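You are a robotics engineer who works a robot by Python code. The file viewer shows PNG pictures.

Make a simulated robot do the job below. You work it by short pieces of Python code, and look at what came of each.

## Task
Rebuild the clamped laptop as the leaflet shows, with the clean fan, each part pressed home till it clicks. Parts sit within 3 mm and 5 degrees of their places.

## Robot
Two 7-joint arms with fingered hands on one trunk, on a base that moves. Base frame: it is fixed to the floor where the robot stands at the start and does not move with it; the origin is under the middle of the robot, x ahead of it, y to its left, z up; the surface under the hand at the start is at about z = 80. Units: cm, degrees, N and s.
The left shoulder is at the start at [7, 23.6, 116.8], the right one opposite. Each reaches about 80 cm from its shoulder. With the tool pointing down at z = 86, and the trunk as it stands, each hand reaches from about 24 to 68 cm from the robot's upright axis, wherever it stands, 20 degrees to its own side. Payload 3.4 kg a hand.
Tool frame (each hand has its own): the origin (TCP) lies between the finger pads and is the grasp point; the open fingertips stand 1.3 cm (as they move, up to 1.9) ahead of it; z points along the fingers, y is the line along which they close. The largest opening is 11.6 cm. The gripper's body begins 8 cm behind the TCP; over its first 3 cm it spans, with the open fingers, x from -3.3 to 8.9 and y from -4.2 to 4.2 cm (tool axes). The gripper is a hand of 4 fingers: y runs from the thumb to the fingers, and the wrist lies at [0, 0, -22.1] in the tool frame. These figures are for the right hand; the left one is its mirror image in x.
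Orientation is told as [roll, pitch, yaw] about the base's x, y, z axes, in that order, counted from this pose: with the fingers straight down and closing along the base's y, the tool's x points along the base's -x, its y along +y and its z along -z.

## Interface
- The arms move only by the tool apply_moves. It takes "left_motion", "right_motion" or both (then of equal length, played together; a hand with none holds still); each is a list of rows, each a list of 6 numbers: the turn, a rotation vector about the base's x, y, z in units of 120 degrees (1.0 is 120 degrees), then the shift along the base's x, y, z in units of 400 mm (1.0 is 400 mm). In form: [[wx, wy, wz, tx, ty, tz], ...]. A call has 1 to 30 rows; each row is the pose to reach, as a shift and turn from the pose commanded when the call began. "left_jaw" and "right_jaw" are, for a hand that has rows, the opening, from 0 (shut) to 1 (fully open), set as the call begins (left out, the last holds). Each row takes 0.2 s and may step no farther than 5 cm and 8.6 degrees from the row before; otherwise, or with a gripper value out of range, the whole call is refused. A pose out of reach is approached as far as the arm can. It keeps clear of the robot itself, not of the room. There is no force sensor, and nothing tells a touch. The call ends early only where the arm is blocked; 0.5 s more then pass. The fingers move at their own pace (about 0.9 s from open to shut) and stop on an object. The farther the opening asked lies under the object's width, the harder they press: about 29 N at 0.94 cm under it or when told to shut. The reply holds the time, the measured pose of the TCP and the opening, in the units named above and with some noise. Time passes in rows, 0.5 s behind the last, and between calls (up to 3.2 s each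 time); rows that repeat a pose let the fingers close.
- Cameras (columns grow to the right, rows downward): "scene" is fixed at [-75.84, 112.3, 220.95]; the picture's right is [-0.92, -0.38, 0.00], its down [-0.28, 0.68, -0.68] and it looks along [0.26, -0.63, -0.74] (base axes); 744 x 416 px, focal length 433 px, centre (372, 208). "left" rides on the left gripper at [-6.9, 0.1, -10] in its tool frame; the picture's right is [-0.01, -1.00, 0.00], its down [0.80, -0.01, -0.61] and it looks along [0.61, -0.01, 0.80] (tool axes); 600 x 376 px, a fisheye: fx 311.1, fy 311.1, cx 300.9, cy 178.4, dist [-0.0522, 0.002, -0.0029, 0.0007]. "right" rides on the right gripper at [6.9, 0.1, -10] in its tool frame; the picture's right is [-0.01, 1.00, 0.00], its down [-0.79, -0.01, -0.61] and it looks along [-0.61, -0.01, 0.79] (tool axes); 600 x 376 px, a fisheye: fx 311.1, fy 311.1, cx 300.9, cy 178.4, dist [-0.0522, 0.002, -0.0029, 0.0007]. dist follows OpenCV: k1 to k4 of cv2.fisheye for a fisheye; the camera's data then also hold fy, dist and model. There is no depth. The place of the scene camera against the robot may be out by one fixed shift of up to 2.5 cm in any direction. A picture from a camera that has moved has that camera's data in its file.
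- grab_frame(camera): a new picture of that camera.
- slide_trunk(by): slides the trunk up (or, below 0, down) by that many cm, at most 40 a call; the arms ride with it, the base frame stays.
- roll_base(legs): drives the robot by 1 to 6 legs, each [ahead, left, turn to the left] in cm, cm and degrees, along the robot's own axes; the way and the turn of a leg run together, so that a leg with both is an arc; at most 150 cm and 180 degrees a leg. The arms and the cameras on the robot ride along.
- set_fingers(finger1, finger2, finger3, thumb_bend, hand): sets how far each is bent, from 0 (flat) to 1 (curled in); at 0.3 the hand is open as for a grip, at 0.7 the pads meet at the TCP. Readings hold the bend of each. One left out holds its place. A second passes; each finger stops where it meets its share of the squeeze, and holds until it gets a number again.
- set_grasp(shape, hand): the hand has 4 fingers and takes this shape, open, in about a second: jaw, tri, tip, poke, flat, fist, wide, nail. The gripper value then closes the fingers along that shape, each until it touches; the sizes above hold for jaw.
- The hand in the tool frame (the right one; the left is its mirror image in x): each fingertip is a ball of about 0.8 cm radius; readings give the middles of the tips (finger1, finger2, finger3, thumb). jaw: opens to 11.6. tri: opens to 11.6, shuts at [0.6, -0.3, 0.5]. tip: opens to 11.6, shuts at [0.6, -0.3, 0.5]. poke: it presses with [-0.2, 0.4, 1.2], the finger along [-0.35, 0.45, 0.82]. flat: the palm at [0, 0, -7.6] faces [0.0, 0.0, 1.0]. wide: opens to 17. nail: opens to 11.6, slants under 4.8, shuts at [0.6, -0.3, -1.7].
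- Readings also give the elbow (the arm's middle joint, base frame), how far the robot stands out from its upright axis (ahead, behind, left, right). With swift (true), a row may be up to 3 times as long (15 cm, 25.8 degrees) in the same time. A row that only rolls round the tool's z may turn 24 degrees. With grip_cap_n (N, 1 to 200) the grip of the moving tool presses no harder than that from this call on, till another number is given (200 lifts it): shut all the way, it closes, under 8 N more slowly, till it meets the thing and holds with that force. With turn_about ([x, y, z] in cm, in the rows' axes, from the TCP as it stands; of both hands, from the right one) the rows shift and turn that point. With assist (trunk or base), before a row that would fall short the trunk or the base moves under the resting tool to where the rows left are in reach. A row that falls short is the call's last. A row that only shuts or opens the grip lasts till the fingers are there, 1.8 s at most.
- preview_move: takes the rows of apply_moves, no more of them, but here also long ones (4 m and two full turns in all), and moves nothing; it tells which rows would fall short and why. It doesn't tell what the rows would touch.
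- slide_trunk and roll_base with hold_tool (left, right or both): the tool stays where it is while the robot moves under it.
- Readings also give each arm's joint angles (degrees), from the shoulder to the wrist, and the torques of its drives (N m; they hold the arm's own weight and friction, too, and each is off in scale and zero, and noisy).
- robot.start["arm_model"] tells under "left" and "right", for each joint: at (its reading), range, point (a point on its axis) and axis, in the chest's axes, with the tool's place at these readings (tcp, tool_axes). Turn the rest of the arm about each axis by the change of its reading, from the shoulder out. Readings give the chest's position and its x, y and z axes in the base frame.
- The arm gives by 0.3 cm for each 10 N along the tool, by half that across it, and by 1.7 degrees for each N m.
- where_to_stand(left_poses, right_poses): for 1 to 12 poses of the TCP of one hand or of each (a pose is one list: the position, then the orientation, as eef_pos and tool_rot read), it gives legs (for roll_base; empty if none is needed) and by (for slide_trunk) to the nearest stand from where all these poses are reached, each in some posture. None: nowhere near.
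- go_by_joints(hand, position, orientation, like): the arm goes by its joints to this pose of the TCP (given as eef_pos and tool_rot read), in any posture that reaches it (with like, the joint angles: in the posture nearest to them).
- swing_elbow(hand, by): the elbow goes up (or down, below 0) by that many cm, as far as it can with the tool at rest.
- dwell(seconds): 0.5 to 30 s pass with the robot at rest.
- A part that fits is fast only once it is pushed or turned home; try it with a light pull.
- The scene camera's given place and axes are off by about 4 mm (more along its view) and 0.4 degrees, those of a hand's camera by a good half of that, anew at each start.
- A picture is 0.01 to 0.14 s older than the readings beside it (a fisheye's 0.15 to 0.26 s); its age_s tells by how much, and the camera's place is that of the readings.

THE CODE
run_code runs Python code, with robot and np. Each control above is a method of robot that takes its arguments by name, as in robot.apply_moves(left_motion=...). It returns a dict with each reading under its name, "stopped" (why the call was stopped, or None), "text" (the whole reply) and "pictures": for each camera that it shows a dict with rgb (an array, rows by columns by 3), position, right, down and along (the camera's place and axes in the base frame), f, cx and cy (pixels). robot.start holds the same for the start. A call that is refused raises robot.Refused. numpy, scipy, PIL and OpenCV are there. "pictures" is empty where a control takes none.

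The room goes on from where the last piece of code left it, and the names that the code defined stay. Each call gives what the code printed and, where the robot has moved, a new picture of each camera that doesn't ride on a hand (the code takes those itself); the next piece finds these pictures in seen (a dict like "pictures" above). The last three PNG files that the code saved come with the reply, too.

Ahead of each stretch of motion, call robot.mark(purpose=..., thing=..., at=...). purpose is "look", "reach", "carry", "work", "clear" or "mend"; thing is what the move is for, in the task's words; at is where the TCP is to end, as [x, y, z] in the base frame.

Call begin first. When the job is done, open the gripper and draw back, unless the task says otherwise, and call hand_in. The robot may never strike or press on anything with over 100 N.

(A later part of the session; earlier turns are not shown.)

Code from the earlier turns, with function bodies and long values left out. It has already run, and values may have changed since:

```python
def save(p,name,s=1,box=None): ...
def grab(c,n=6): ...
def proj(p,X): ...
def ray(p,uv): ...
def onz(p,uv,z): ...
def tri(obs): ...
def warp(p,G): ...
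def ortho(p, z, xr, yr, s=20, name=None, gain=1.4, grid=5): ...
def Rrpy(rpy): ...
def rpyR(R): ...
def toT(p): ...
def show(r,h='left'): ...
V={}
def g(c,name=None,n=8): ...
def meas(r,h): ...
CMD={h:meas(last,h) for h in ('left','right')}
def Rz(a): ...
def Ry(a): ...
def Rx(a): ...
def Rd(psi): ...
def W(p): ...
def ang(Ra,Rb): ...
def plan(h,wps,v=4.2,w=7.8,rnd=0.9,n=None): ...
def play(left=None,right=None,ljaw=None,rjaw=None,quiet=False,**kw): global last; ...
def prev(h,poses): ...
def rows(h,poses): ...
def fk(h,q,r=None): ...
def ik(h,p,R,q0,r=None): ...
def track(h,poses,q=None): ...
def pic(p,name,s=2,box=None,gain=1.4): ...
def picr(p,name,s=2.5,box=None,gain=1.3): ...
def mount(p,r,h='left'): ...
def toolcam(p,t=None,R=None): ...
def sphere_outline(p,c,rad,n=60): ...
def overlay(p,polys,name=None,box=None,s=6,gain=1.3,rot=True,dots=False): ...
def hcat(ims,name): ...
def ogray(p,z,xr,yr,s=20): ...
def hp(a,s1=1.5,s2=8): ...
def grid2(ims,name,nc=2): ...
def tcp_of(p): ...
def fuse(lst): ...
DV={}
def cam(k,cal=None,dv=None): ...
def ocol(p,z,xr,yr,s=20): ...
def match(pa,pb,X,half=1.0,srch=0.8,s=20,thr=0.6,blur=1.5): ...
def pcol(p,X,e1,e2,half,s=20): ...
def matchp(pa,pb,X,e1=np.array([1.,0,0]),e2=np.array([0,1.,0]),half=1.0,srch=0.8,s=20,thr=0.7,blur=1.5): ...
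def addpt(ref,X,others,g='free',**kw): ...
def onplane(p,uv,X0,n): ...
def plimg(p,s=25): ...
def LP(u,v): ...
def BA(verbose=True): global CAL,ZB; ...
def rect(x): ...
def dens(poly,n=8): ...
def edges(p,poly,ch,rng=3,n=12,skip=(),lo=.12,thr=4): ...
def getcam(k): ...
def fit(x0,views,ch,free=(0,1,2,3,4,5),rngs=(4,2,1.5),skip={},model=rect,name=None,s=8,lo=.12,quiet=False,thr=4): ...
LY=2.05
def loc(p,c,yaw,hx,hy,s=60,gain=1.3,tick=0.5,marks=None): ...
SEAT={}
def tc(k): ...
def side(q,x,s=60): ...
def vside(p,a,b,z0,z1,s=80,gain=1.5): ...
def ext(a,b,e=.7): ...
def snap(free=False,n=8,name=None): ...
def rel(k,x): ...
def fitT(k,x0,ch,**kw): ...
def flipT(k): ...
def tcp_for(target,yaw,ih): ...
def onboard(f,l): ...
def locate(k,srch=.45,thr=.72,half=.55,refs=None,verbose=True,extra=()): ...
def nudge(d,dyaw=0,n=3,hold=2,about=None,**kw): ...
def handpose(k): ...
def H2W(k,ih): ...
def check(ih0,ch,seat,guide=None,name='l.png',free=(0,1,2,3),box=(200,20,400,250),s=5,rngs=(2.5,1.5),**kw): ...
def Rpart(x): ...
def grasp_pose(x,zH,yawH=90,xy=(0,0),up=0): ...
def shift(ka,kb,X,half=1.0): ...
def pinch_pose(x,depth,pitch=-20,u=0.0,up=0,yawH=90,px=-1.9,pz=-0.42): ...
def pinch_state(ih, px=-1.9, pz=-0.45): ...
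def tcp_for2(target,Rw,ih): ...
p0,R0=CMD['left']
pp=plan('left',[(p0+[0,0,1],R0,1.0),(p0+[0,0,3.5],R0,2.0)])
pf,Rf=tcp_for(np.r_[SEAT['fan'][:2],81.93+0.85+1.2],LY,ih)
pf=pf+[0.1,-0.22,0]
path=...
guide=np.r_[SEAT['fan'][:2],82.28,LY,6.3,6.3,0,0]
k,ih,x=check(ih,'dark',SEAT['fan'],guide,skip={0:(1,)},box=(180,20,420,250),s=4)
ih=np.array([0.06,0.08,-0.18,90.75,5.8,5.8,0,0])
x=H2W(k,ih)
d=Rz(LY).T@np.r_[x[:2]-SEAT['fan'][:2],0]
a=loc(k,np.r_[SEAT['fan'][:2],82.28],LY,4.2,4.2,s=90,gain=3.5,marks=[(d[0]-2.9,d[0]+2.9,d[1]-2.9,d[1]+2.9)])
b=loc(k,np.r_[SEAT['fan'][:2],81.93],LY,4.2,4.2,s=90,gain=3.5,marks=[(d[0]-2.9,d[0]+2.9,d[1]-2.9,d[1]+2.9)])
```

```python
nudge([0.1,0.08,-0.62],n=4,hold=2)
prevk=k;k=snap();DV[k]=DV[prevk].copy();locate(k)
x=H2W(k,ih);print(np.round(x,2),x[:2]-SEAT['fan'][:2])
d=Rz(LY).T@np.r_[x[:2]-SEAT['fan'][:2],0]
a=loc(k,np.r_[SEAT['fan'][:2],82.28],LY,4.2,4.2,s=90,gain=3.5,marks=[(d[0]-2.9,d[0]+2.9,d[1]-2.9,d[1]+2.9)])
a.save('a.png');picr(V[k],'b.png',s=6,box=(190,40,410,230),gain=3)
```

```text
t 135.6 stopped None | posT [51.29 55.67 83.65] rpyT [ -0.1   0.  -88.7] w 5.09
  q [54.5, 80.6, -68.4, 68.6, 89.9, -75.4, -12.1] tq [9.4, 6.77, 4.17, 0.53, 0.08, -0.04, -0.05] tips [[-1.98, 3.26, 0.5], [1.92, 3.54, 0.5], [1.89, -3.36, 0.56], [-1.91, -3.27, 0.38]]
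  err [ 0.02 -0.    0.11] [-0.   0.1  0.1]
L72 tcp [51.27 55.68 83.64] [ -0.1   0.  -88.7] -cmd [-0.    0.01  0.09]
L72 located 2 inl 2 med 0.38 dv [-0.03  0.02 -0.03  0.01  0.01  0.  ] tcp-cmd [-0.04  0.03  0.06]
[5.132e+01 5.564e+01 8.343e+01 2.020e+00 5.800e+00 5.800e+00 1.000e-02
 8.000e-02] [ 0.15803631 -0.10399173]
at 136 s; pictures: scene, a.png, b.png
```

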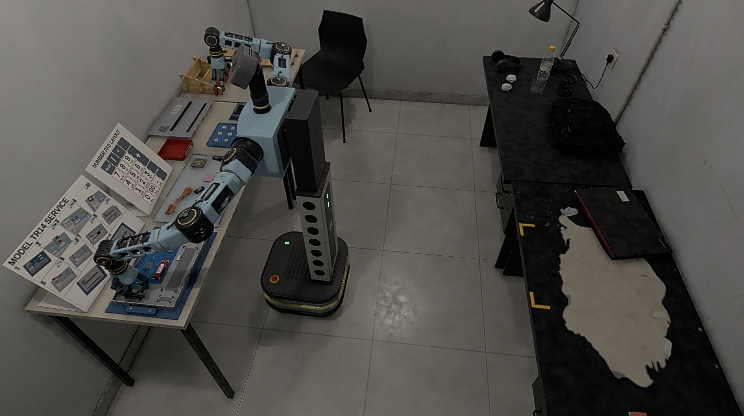

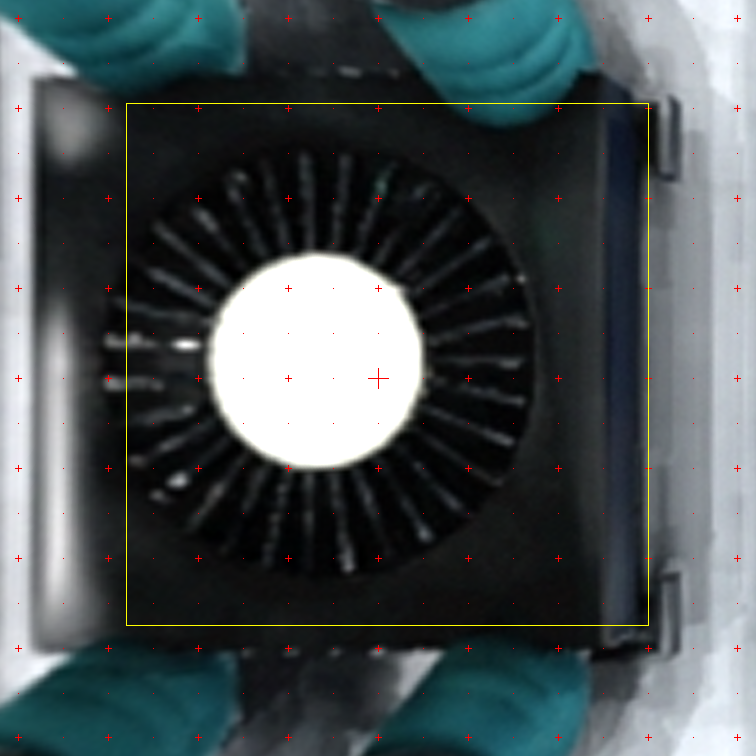

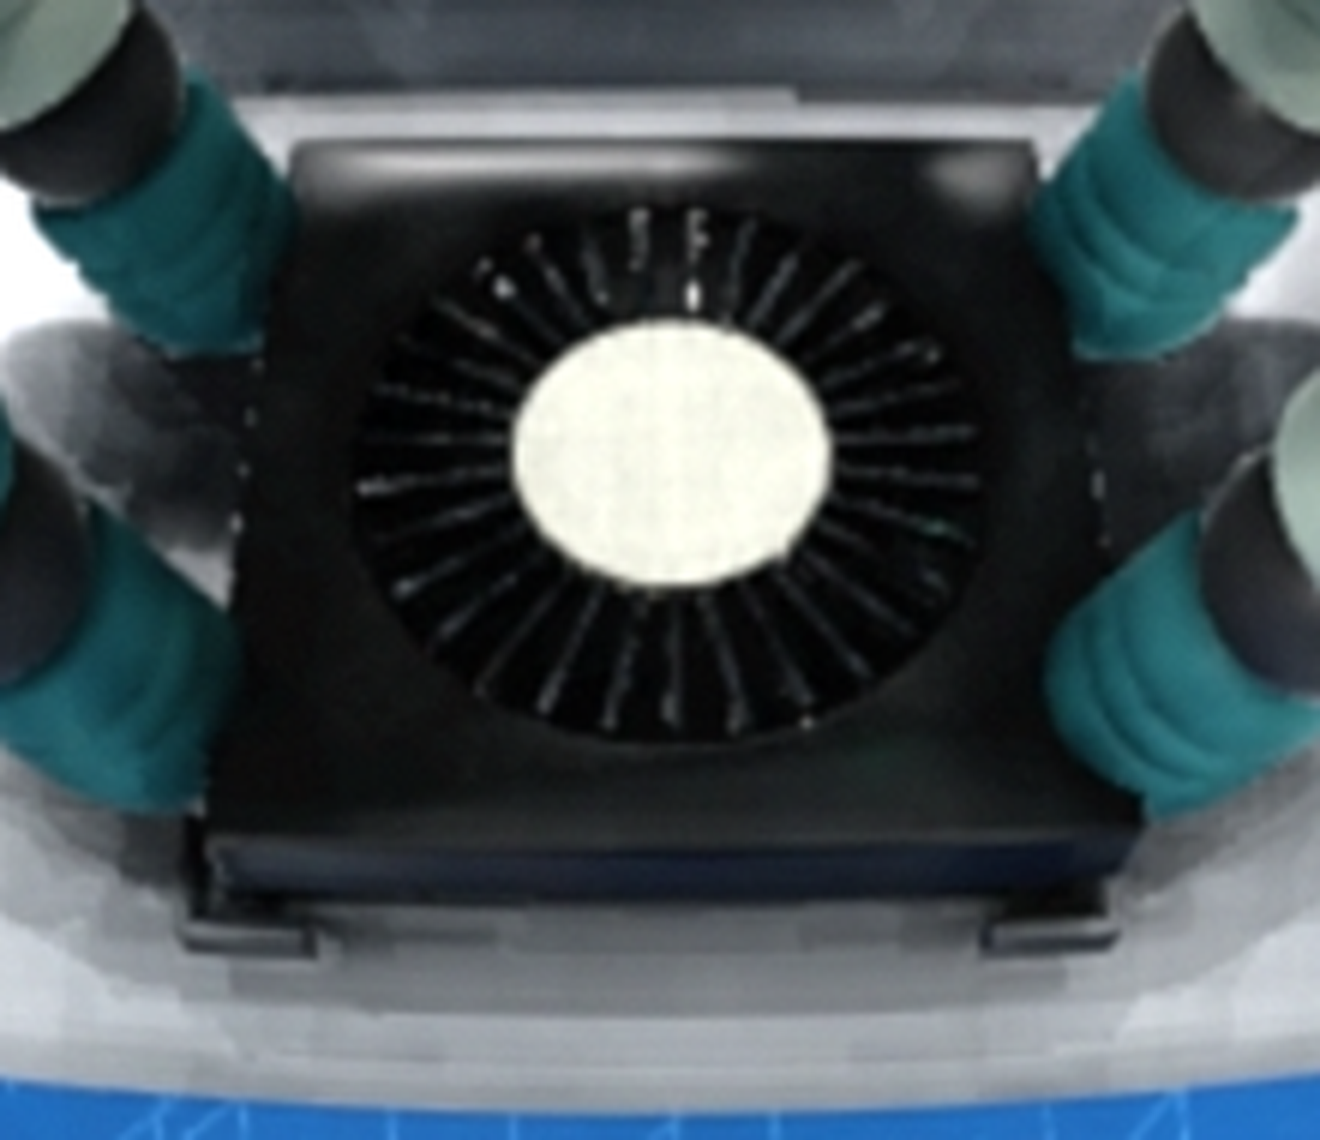

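```python
nudge([-0.17,0.05,-0.22],n=3,hold=2)
prevk=k;k=snap();DV[k]=DV[prevk].copy();locate(k)
ih2=fitT(k,ih,'dark',free=(0,1,2,3),rngs=(2,1.5),skip={0:(1,)})
x=H2W(k,ih);print(np.round(x,2),x[:2]-SEAT['fan'][:2])
picr(V[k],'b.png',s=6,box=(190,40,410,230),gain=3)
```

```text
t 136.7 stopped None | posT [51.03 55.7  83.45] rpyT [ -0.1   0.  -88.7] w 5.09
  q [54.1, 81.1, -68.5, 69.0, 90.2, -74.8, -12.1] tq [9.06, 6.73, 3.61, 0.44, 0.12, -0.16, -0.05] tips [[-1.98, 3.26, 0.5], [1.92, 3.54, 0.5], [1.89, -3.36, 0.56], [-1.91, -3.27, 0.38]]
  err [-0.07 -0.02  0.13] [-0.   0.1  0.1]
L73 tcp [50.92 55.72 83.52] [ -0.1  -0.  -88.7] -cmd [-0.19  0.    0.2 ]
L73 located 3 inl 2 med 0.32 dv [ 0.05  0.03 -0.01  0.    0.    0.02] tcp-cmd [-0.14  0.03  0.19]
[-0.0, 0.1, -0.25, 90.44, 5.8, 5.8, 0.0, 0.0] n 17 med 0.03
[5.104e+01 5.569e+01 8.333e+01 2.030e+00 5.800e+00 5.800e+00 0.000e+00
 5.000e-02] [-0.1164226  -0.05401846]
at 137 s; pictures: scene, b.png
```

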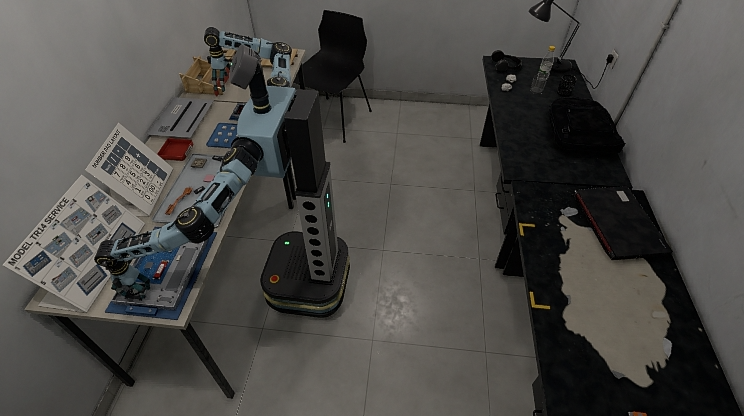

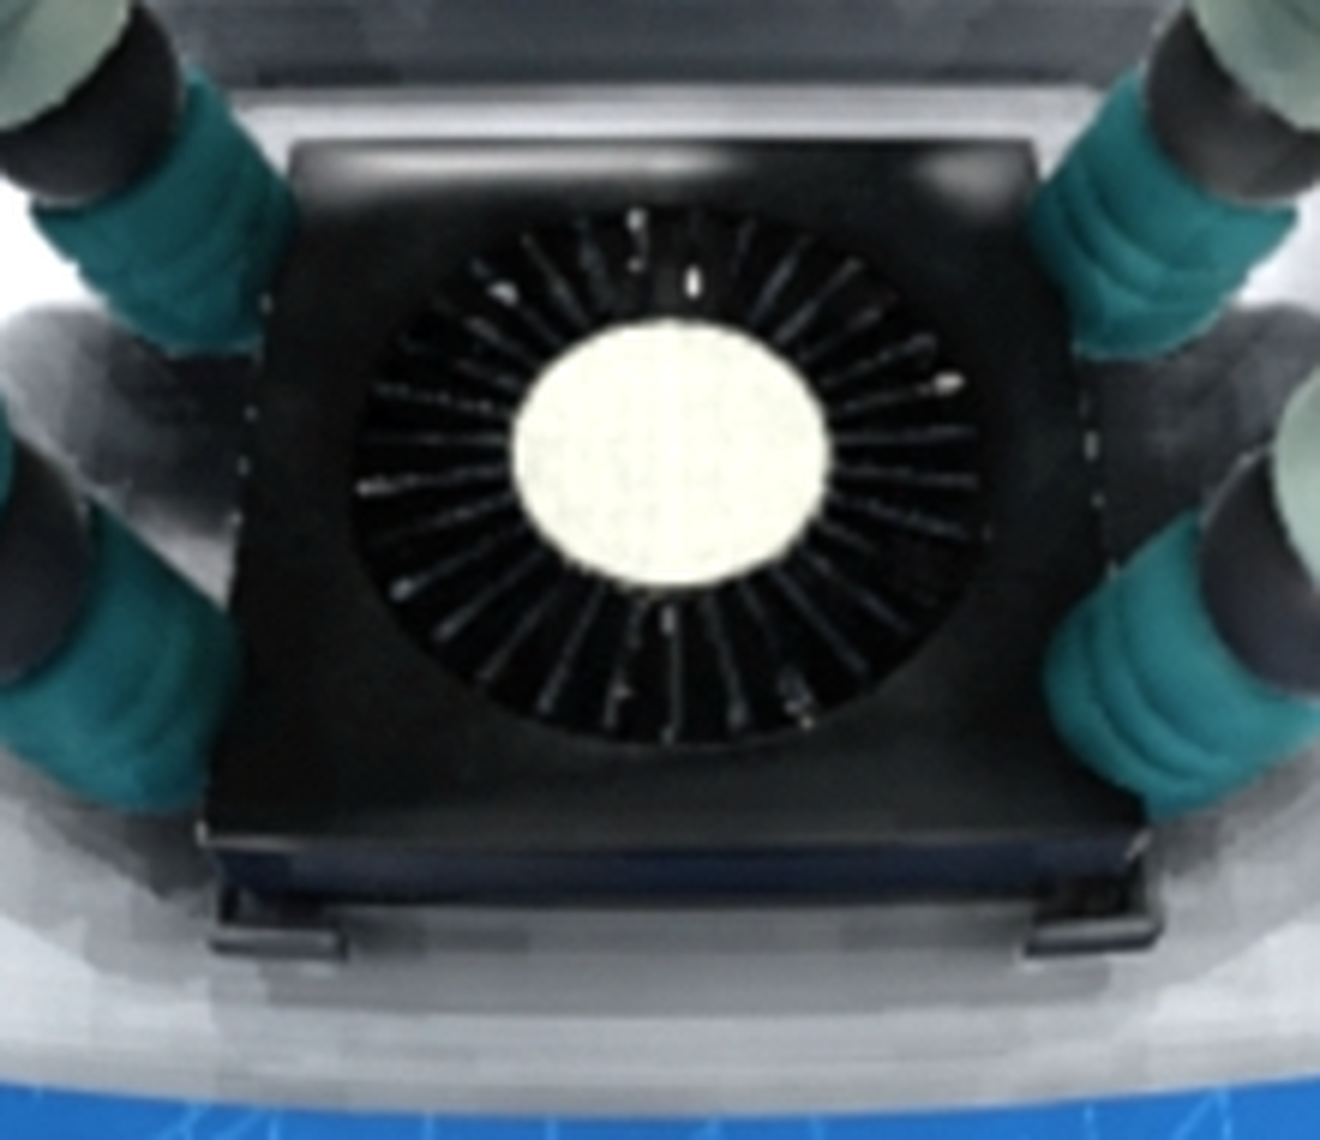

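```python
nudge([0.04,0.02,-0.2],n=3,hold=2)
prevk=k;k=snap();DV[k]=DV[prevk].copy();locate(k)
ih2=fitT(k,ih,'dark',free=(0,1,2,3),rngs=(2,1.5),skip={0:(1,)})
x=H2W(k,ih);print(np.round(x,2),x[:2]-SEAT['fan'][:2])
picr(V[k],'b.png',s=6,box=(190,40,410,230),gain=3)
```

```text
t 137.8 stopped None | posT [51.06 55.76 83.31] rpyT [  0.2  -0.3 -88.6] w 5.09
  q [58.3, 81.1, -73.9, 68.6, 91.4, -73.9, -12.3] tq [7.96, 5.39, 2.99, 0.39, 0.12, -0.14, -0.12] tips [[-1.98, 3.26, 0.5], [1.92, 3.54, 0.5], [1.89, -3.36, 0.56], [-1.91, -3.27, 0.38]]
  err [-0.09  0.03  0.19] [-0.3 -0.2  0.2]
L74 tcp [51.06 55.73 83.43] [  0.2  -0.2 -88.7] -cmd [-0.08 -0.    0.31]
L74 located 3 inl 2 med 0.31 dv [-0.07  0.02 -0.06  0.01  0.02 -0.  ] tcp-cmd [-0.15  0.01  0.25]
[0.03, 0.07, -0.21, 90.46, 5.8, 5.8, 0.0, 0.0] n 16 med 0.02
[51.08 55.69 83.19  2.06  5.8   5.8  -0.22 -0.17] [-0.0845698 -0.0515995]
at 138 s; pictures: scene, b.png
```

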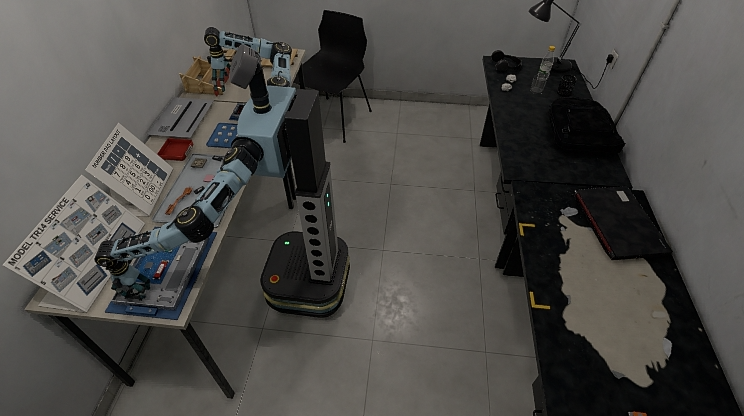

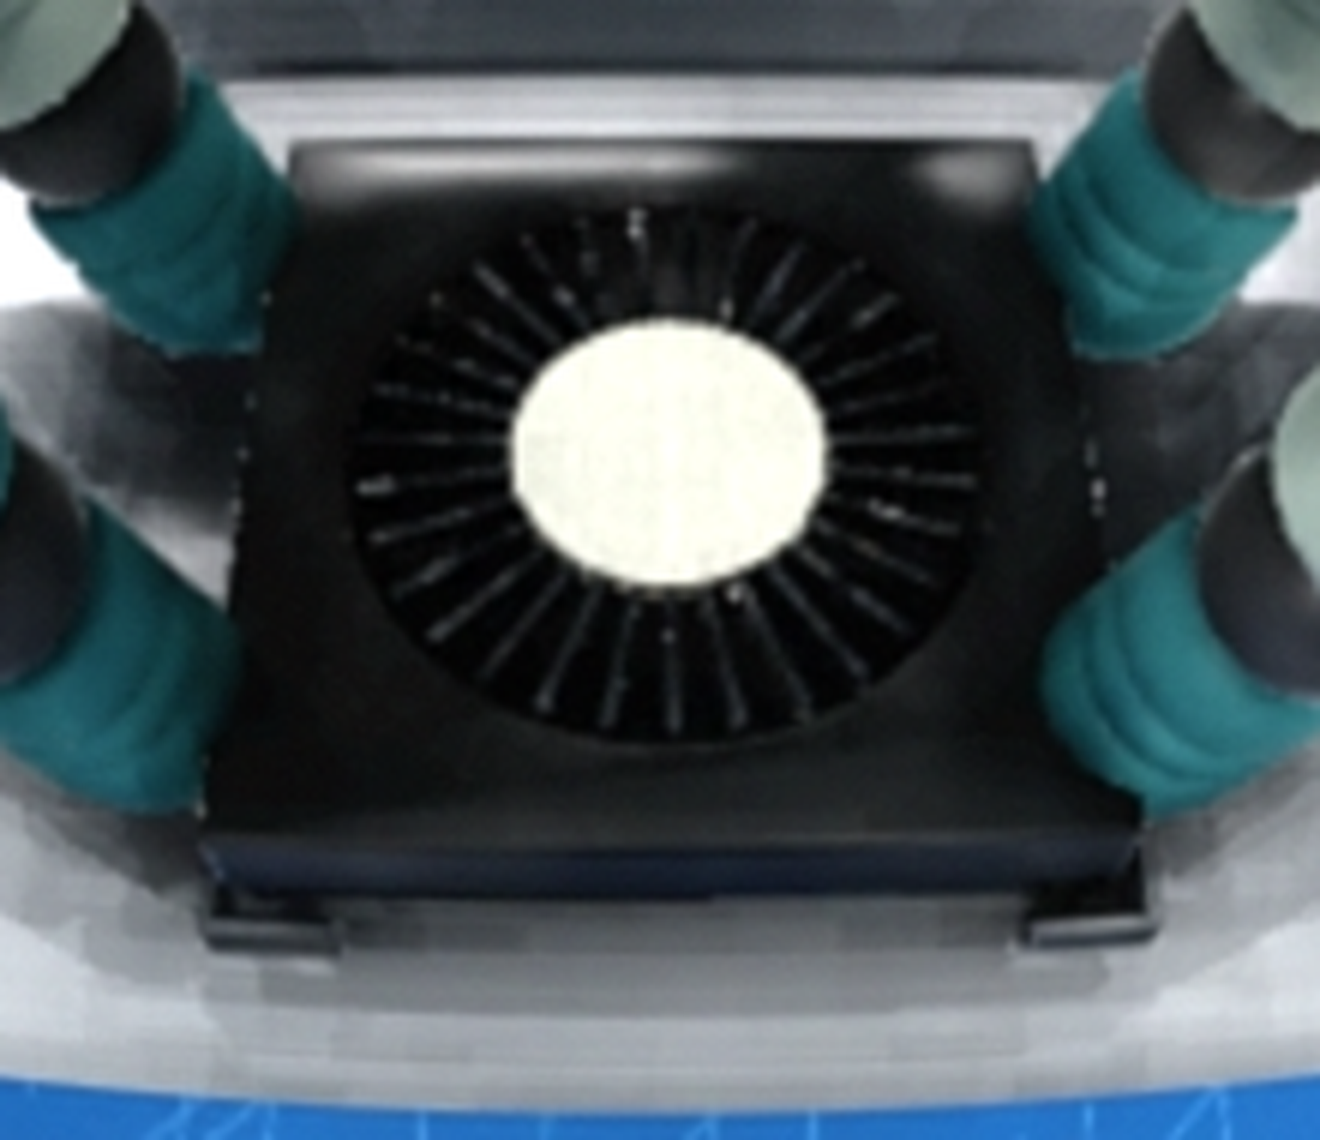

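```python
nudge([0.1,0.0,0.05],n=2,hold=2)
prevk=k;k=snap();DV[k]=DV[prevk].copy();locate(k)
x=H2W(k,ih);print(np.round(x,2),x[:2]-SEAT['fan'][:2])
picr(V[k],'b.png',s=6,box=(190,40,410,230),gain=3)
```

```text
t 138.7 stopped None | posT [51.31 55.77 83.4 ] rpyT [  0.1  -0.2 -88.6] w 5.1
  q [58.4, 80.9, -73.8, 68.6, 91.2, -74.1, -12.1] tq [9.28, 5.21, 3.36, 0.74, 0.16, 0.07, -0.02] tips [[-1.98, 3.26, 0.5], [1.92, 3.54, 0.5], [1.89, -3.36, 0.56], [-1.91, -3.27, 0.38]]
  err [0.06 0.04 0.23] [-0.2 -0.1  0.2]
L75 tcp [51.07 55.66 83.45] [  0.1  -0.2 -88.6] -cmd [-0.17 -0.07  0.27]
L75 located 3 inl 2 med 0.74 dv [-0.02  0.02 -0.05  0.01  0.01  0.02] tcp-cmd [-0.19 -0.05  0.23]
[ 5.114e+01  5.563e+01  8.322e+01  2.130e+00  5.800e+00  5.800e+00
 -1.700e-01 -8.000e-02] [-0.0248574  -0.11402177]
at 139 s; pictures: scene, b.png
```

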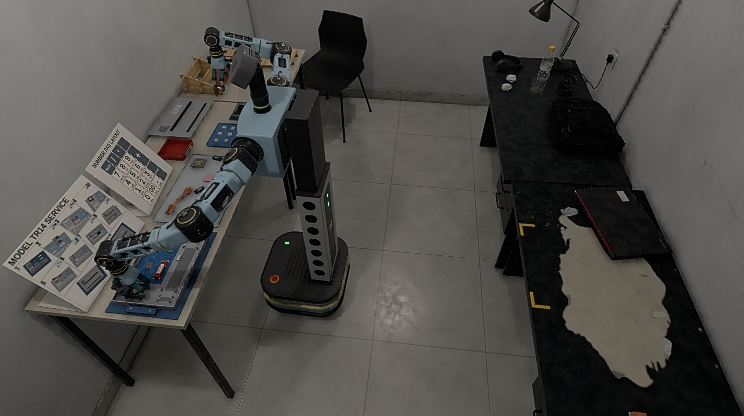

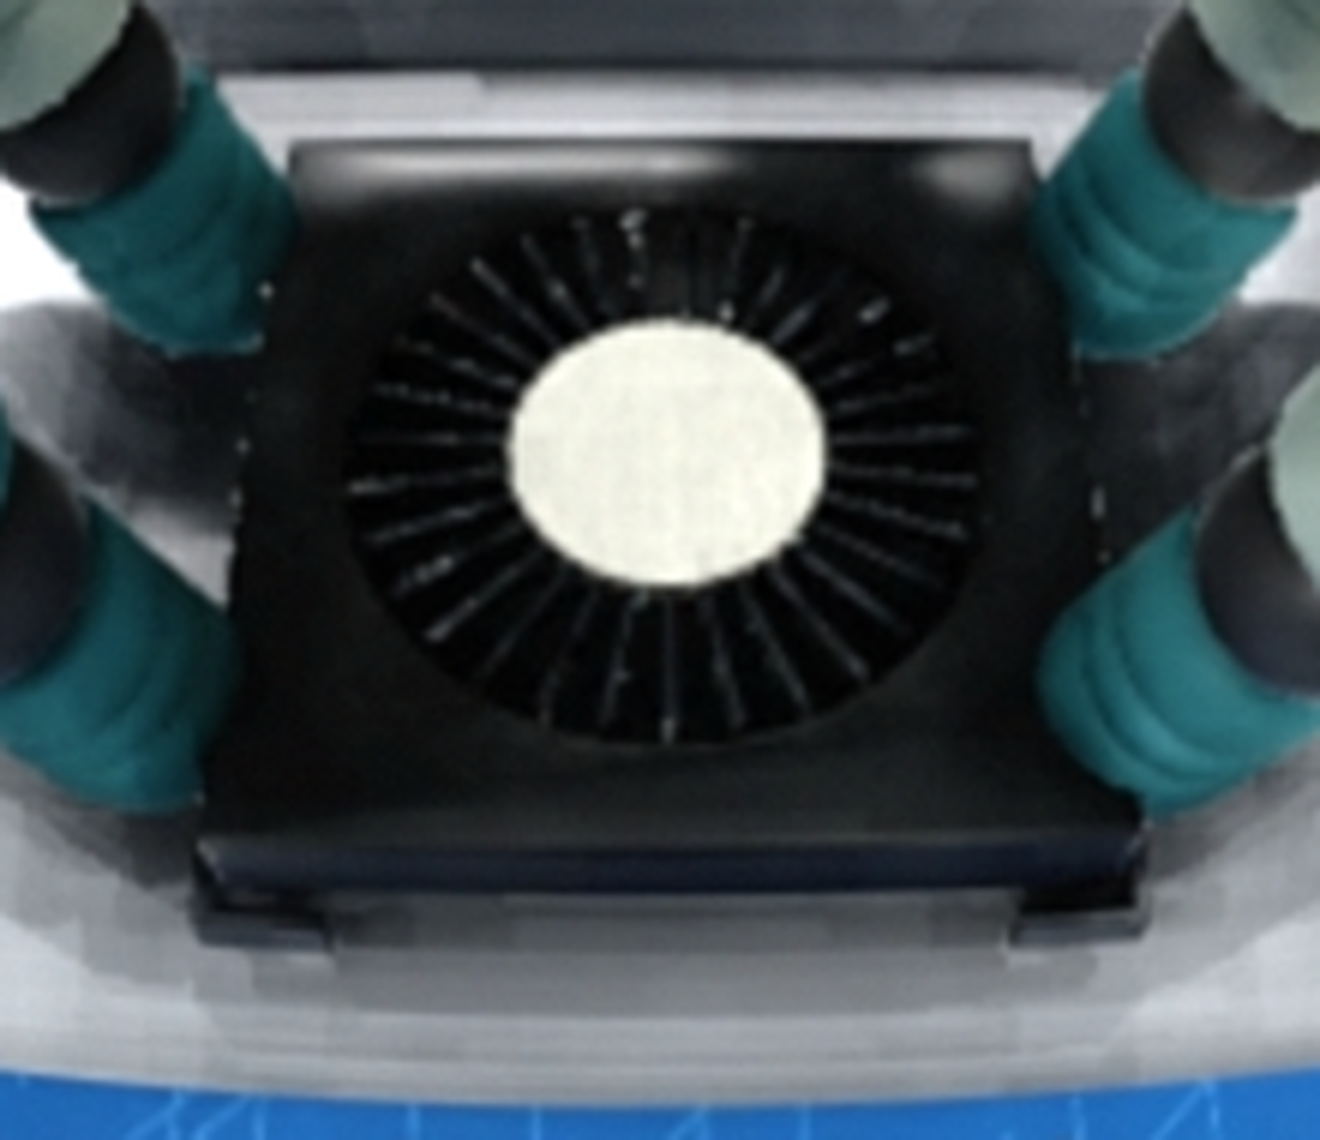

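```python
play(left=[CMD['left']]*3,ljaw=0.57)
prevk=k;k=snap();DV[k]=DV[prevk].copy();locate(k)
xf=fit(np.r_[SEAT['fan'][:2],82.8,LY,5.8,5.8,0,0],[k],'dark',free=(0,1,2,3),rngs=(4,2,1.5),skip={0:(3,)},name='a.png',s=5)
picr(V[k],'b.png',s=6,box=(190,40,410,230),gain=3)
```

```text
t 140.1 stopped None | posT [51.19 55.78 83.35] rpyT [  0.    0.  -88.8] w 6.65
  q [58.4, 80.8, -73.9, 68.5, 91.1, -74.1, -12.1] tq [10.29, 5.71, 3.67, 0.0, 0.04, 0.03, -0.12] tips [[-1.89, 4.22, 0.49], [1.86, 4.22, 0.5], [1.95, -4.11, 0.5], [-1.87, -4.12, 0.51]]
  err [-0.06  0.05  0.18] [ 0.  0. -0.]
L76 tcp [51.14 55.66 83.38] [ -0.   -0.1 -88.7] -cmd [-0.11 -0.08  0.21]
L76 located 4 inl 2 med 0.75 dv [-0.06  0.02 -0.04  0.01  0.01 -0.03] tcp-cmd [-0.17 -0.06  0.17]
[51.21, 52.6, 82.91, 2.44, 5.8, 5.8, 0.0, 0.0] n 10 med 0.19
at 140 s; pictures: scene, a.png, b.png
```

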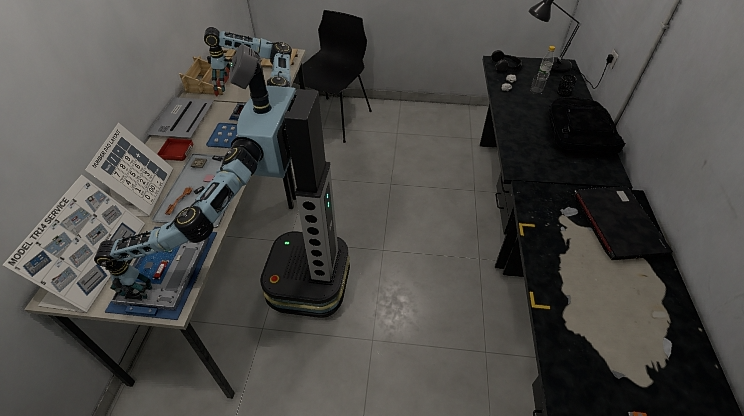

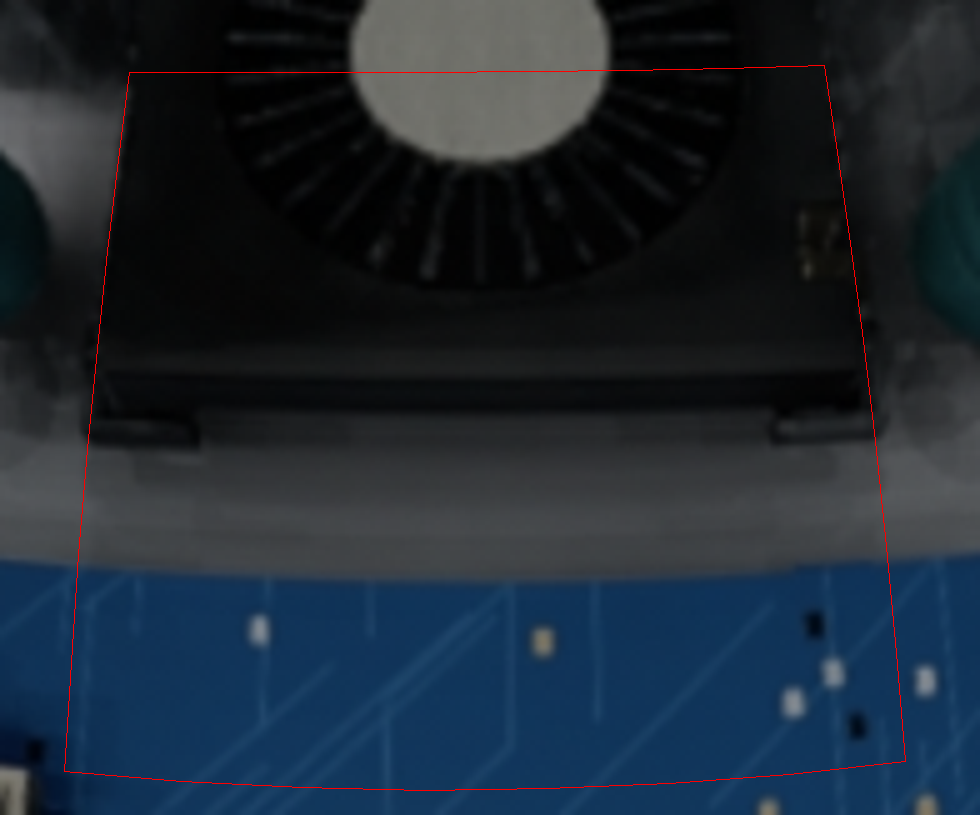

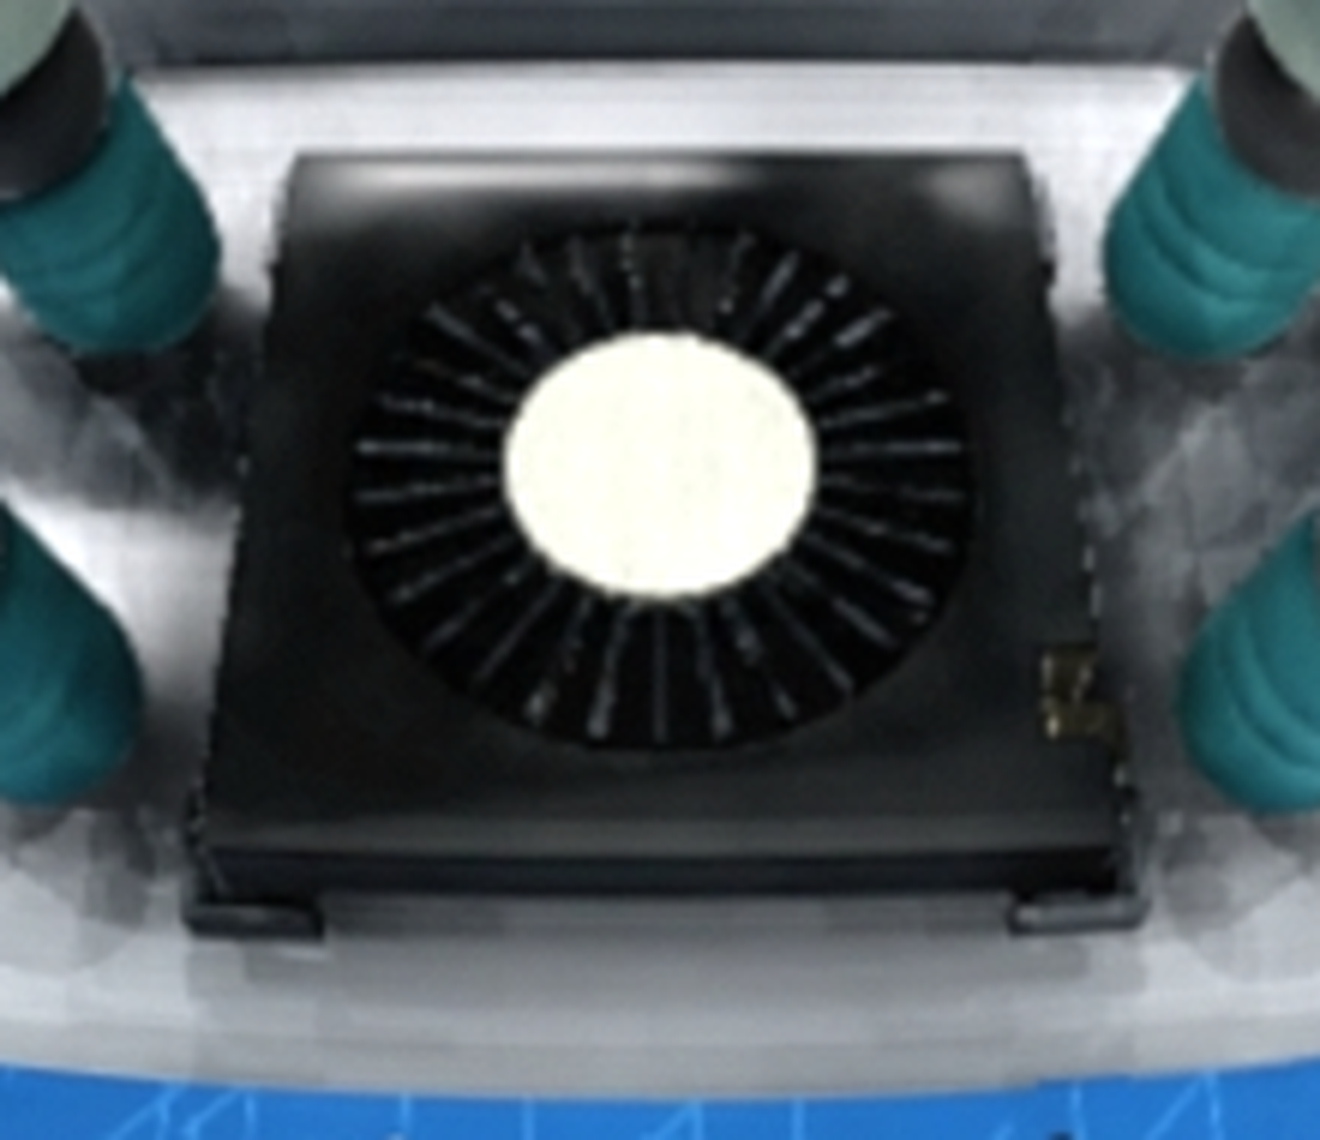

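```python
def circ(x,n=16):
    a=np.linspace(0,2*np.pi,n+1);P=np.stack([x[4]*np.cos(a),x[4]*np.sin(a),0*a],1)
    return np.array(x[:3])+P@Rpart(x).T
xf=fit(np.r_[SEAT['fan'][:2],82.9,LY,5.8,5.8,0,0],[k],'dark',free=(0,1,2,3),rngs=(3,2,1.5),skip={0:(1,)},name='a.png',s=5)
xf=fit(np.r_[SEAT['fan'][:2],82.9,LY,5.8,5.8,0,0],[k],'dark',free=(0,1,2,3),rngs=(3,2,1.5),skip={0:(2,)},name='b.png',s=5)
```

```text
[51.1, 55.7, 82.91, 1.73, 5.8, 5.8, 0.0, 0.0] n 24 med 0.11
[54.51, 68.62, 68.85, 2.0, 5.8, 5.8, 0.0, 0.0] n 24 med 0.1
at 140 s; pictures: a.png, b.png
```

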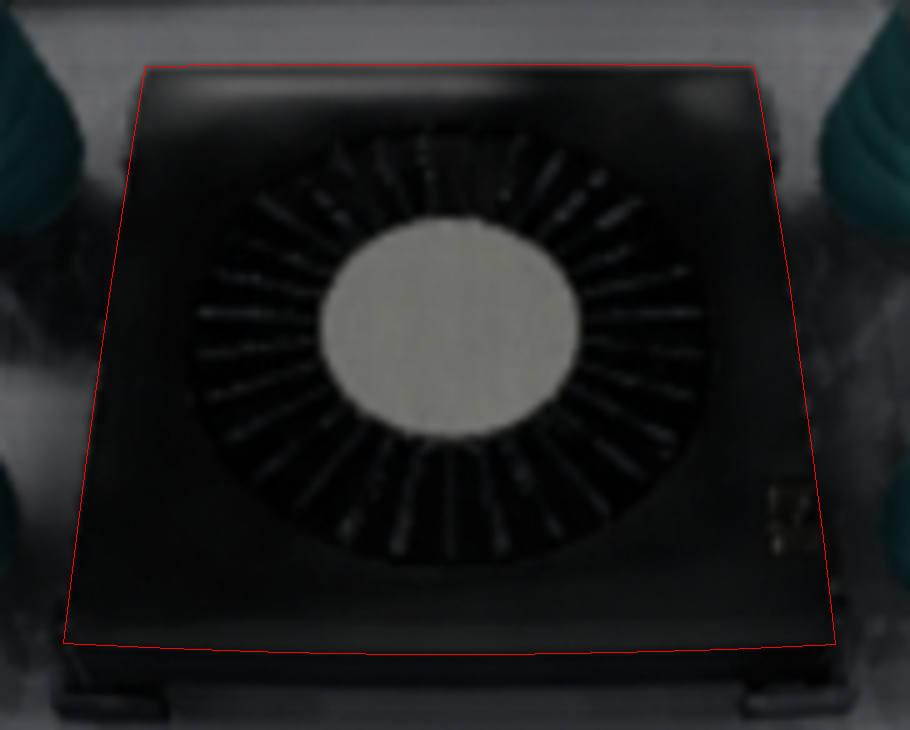

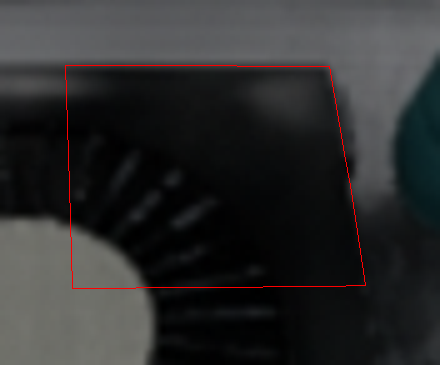

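```python
def hub(k,r=None,z=82.93,quiet=False):
    return fit(np.r_[51.1,55.7,z,0,r or 1.08,0,0,0],[k],'bright',free=(0,1,2) if r else (0,1,4),rngs=(5,2,1.5),model=circ,lo=.05,quiet=quiet)
h0=hub(k);rh=h0[4];hub(k,rh)
robot.mark(purpose='work',thing='clean fan',at=W([51.15,55.7,84.1]))
p0,R0=CMD['left'];pc=np.array([51.2,55.72,84.7])
pp=plan('left',[(np.r_[p0[:2],84.7],R0,1.0)],rnd=0.4);play(left=pp,quiet=True)
play(left=[(pc,R0)]*2+[(pc+[0,0,-0.1],R0)],ljaw=0.22,grip_cap_n=30)
pp=[(np.r_[pc[:2],z],R0) for z in (84.35,84.1,83.85,83.6,83.35,83.15,83.0,83.0,83.0)]
play(left=pp)
prevk=k;k=snap();DV[k]=DV[prevk].copy();locate(k);hub(k,rh)
picr(V[k],'b.png',s=6,box=(190,40,410,230),gain=3)
```

```text
[51.1, 55.71, 82.93, 0.0, 1.08, 0.0, 0.0, 0.0] n 192 med 0.2
[51.1, 55.71, 82.93, 0.0, 1.08, 0.0, 0.0, 0.0] n 192 med 0.2
t 143.1 stopped None | posT [51.24 55.72 84.54] rpyT [ -0.1   0.  -88.8] w 2.57
  q [59.3, 81.8, -72.9, 69.8, 90.7, -76.0, -11.7] tq [9.3, 5.34, 3.92, -0.08, 0.12, 0.07, -0.09] tips [[-1.93, 1.98, 0.41], [1.86, 2.1, 0.47], [1.88, -2.11, 0.53], [-1.86, -2.1, 0.49]]
  err [ 0.04 -0.   -0.06] [-0.   0.1 -0. ]
t 145.4 stopped None | posT [51.07 55.76 83.96] rpyT [  0.4   0.2 -88.4] w 2.56
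  q [58.3, 81.1, -73.0, 68.5, 90.9, -74.6, -12.3] tq [-1.19, 0.28, -1.28, 1.97, 0.73, -0.37, 0.0] tips [[-1.9, 1.95, 0.48], [1.92, 2.07, 0.55], [1.92, -2.06, 0.43], [-1.96, -1.97, 0.44]]
  err [-0.13  0.04  0.96] [ 0.2 -0.4  0.4]
L77 tcp [51.   55.76 84.  ] [  0.4   0.2 -88.5] -cmd [-0.2   0.04  1.  ]
L77 located 2 inl 2 med 0.09 dv [-0.03 -0.02 -0.02  0.    0.01 -0.01] tcp-cmd [-0.23  0.03  0.98]
[51.19, 55.72, 82.65, 0.0, 1.08, 0.0, 0.0, 0.0] n 192 med 0.19
at 145 s; pictures: scene, b.png
```

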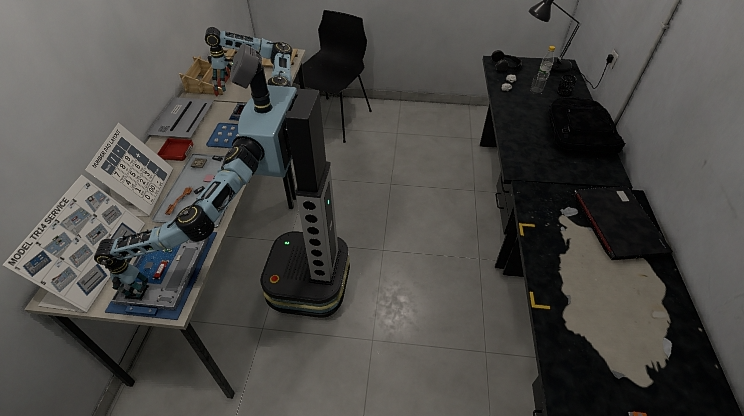

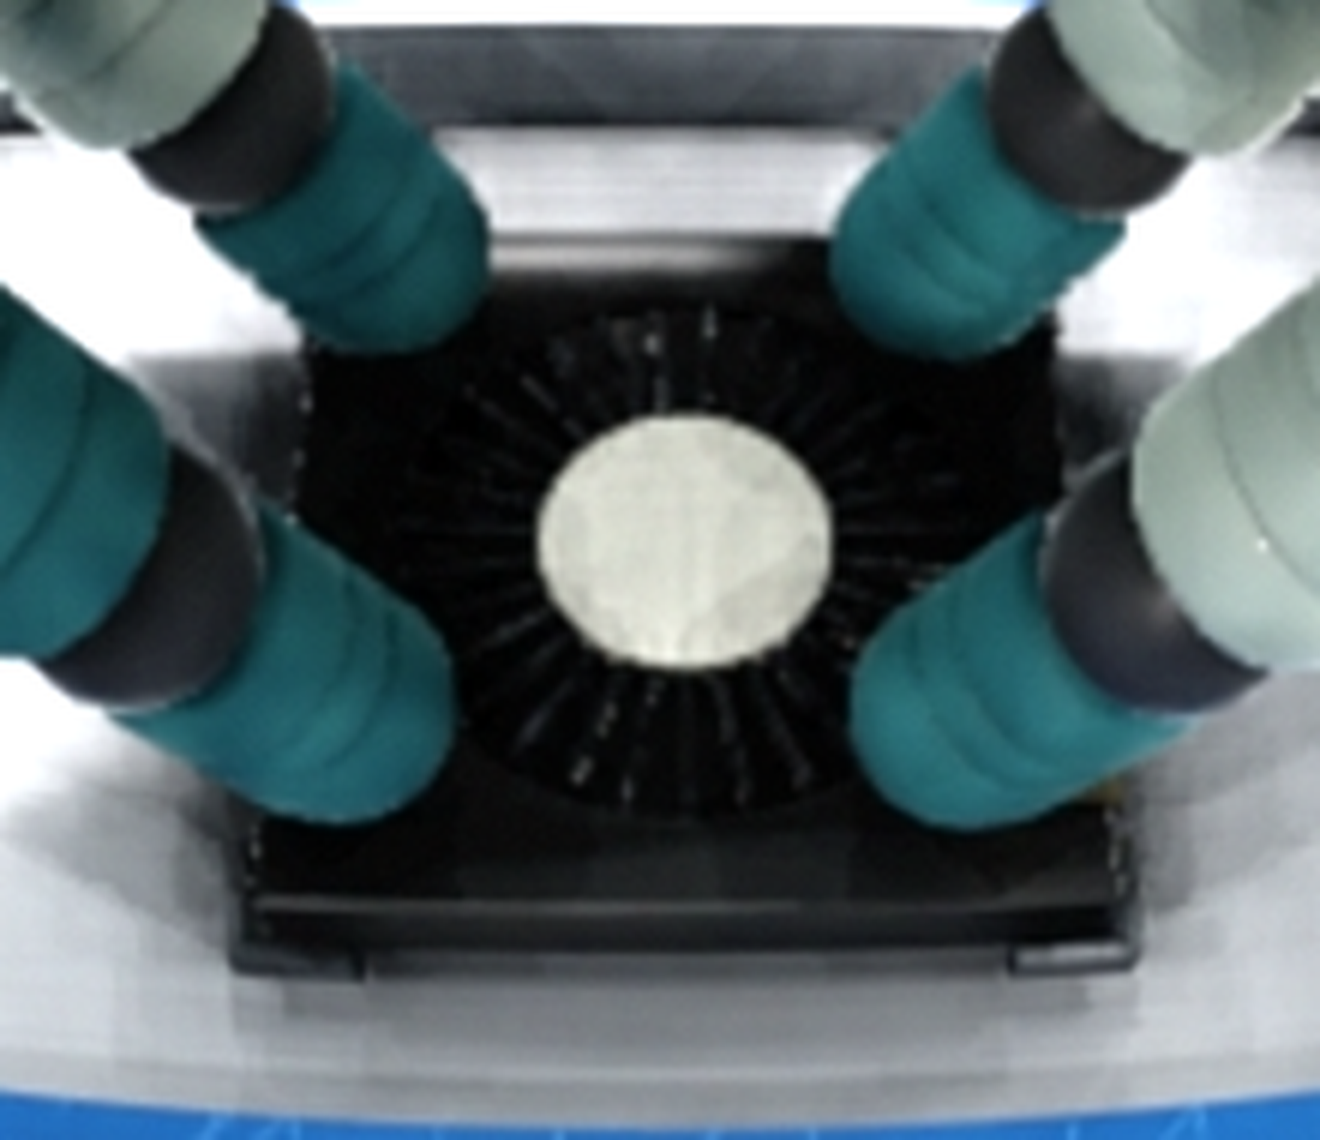

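```python
R0=CMD['left'][1];c=np.array([51.18,55.72])
play(left=[(np.r_[c,z],R0) for z in (83.6,84.2,84.4)],quiet=True)
play(left=[(np.r_[c,z],R0) for z in (84.4,84.4,84.0,83.55,83.3,83.3)],ljaw=0.58,quiet=True)
prevk=k;k=snap();DV[k]=DV[prevk].copy();locate(k);hub(k,rh,82.7)
play(left=[CMD['left']]*3,ljaw=0.0,grip_cap_n=10)
prevk=k;k=snap();DV[k]=DV[prevk].copy();locate(k);hub(k,rh,82.7)
nudge([0,0,0.4],n=2,hold=2)
prevk=k;k=snap();DV[k]=DV[prevk].copy();locate(k);hub(k,rh,82.7)
picr(V[k],'b.png',s=6,box=(190,40,410,230),gain=3)
```

```text
L78 tcp [51.02 55.86 83.24] [ -0.   -0.1 -88.7] -cmd [-0.16  0.14 -0.06]
L78 located 2 inl 2 med 0.38 dv [ 0.04  0.01 -0.01  0.    0.    0.01] tcp-cmd [-0.11  0.15 -0.06]
[51.26, 55.73, 82.51, 0.0, 1.08, 0.0, 0.0, 0.0] n 192 med 0.19
t 149.7 stopped None | posT [51.27 55.83 83.35] rpyT [  0.   -0.1 -88.7] w 5.15
  q [57.5, 81.0, -72.9, 68.5, 91.0, -74.1, -12.3] tq [8.98, 6.55, 3.46, 0.11, -0.05, -0.34, 0.02] tips [[-1.86, 3.67, 0.37], [1.96, 3.61, 0.53], [1.92, -3.36, 0.53], [-1.92, -3.32, 0.5]]
  err [0.09 0.11 0.05] [-0.1 -0.   0.1]
L79 tcp [51.06 55.85 83.32] [  0.    0.  -88.7] -cmd [-0.12  0.13  0.02]
L79 located 2 inl 1 med 1.0 dv [-0.   -0.06 -0.03  0.    0.01  0.  ] tcp-cmd [-0.12  0.06 -0.01]
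[51.19, 55.66, 82.72, 0.0, 1.08, 0.0, 0.0, 0.0] n 192 med 0.11
t 151.1 stopped None | posT [51.19 55.95 83.92] rpyT [  0.    0.  -88.6] w 3.95
  q [58.0, 81.2, -72.5, 68.7, 90.8, -75.0, -12.2] tq [8.8, 5.24, 3.38, -0.03, 0.1, -0.15, -0.07] tips [[-1.9, 2.81, 0.41], [1.94, 2.83, 0.36], [1.93, -2.55, 0.39], [-1.9, -2.63, 0.45]]
  err [0.01 0.23 0.22] [0.  0.  0.2]
L80 tcp [51.02 55.84 84.01] [  0.   -0.  -88.6] -cmd [-0.16  0.12  0.31]
L80 located 2 inl 1 med 0.73 dv [-0.01 -0.   -0.03  0.    0.01 -0.  ] tcp-cmd [-0.17  0.11  0.29]
[51.13, 55.66, 82.82, 0.0, 1.08, 0.0, 0.0, 0.0] n 192 med 0.2
at 151 s; pictures: scene, b.png
```

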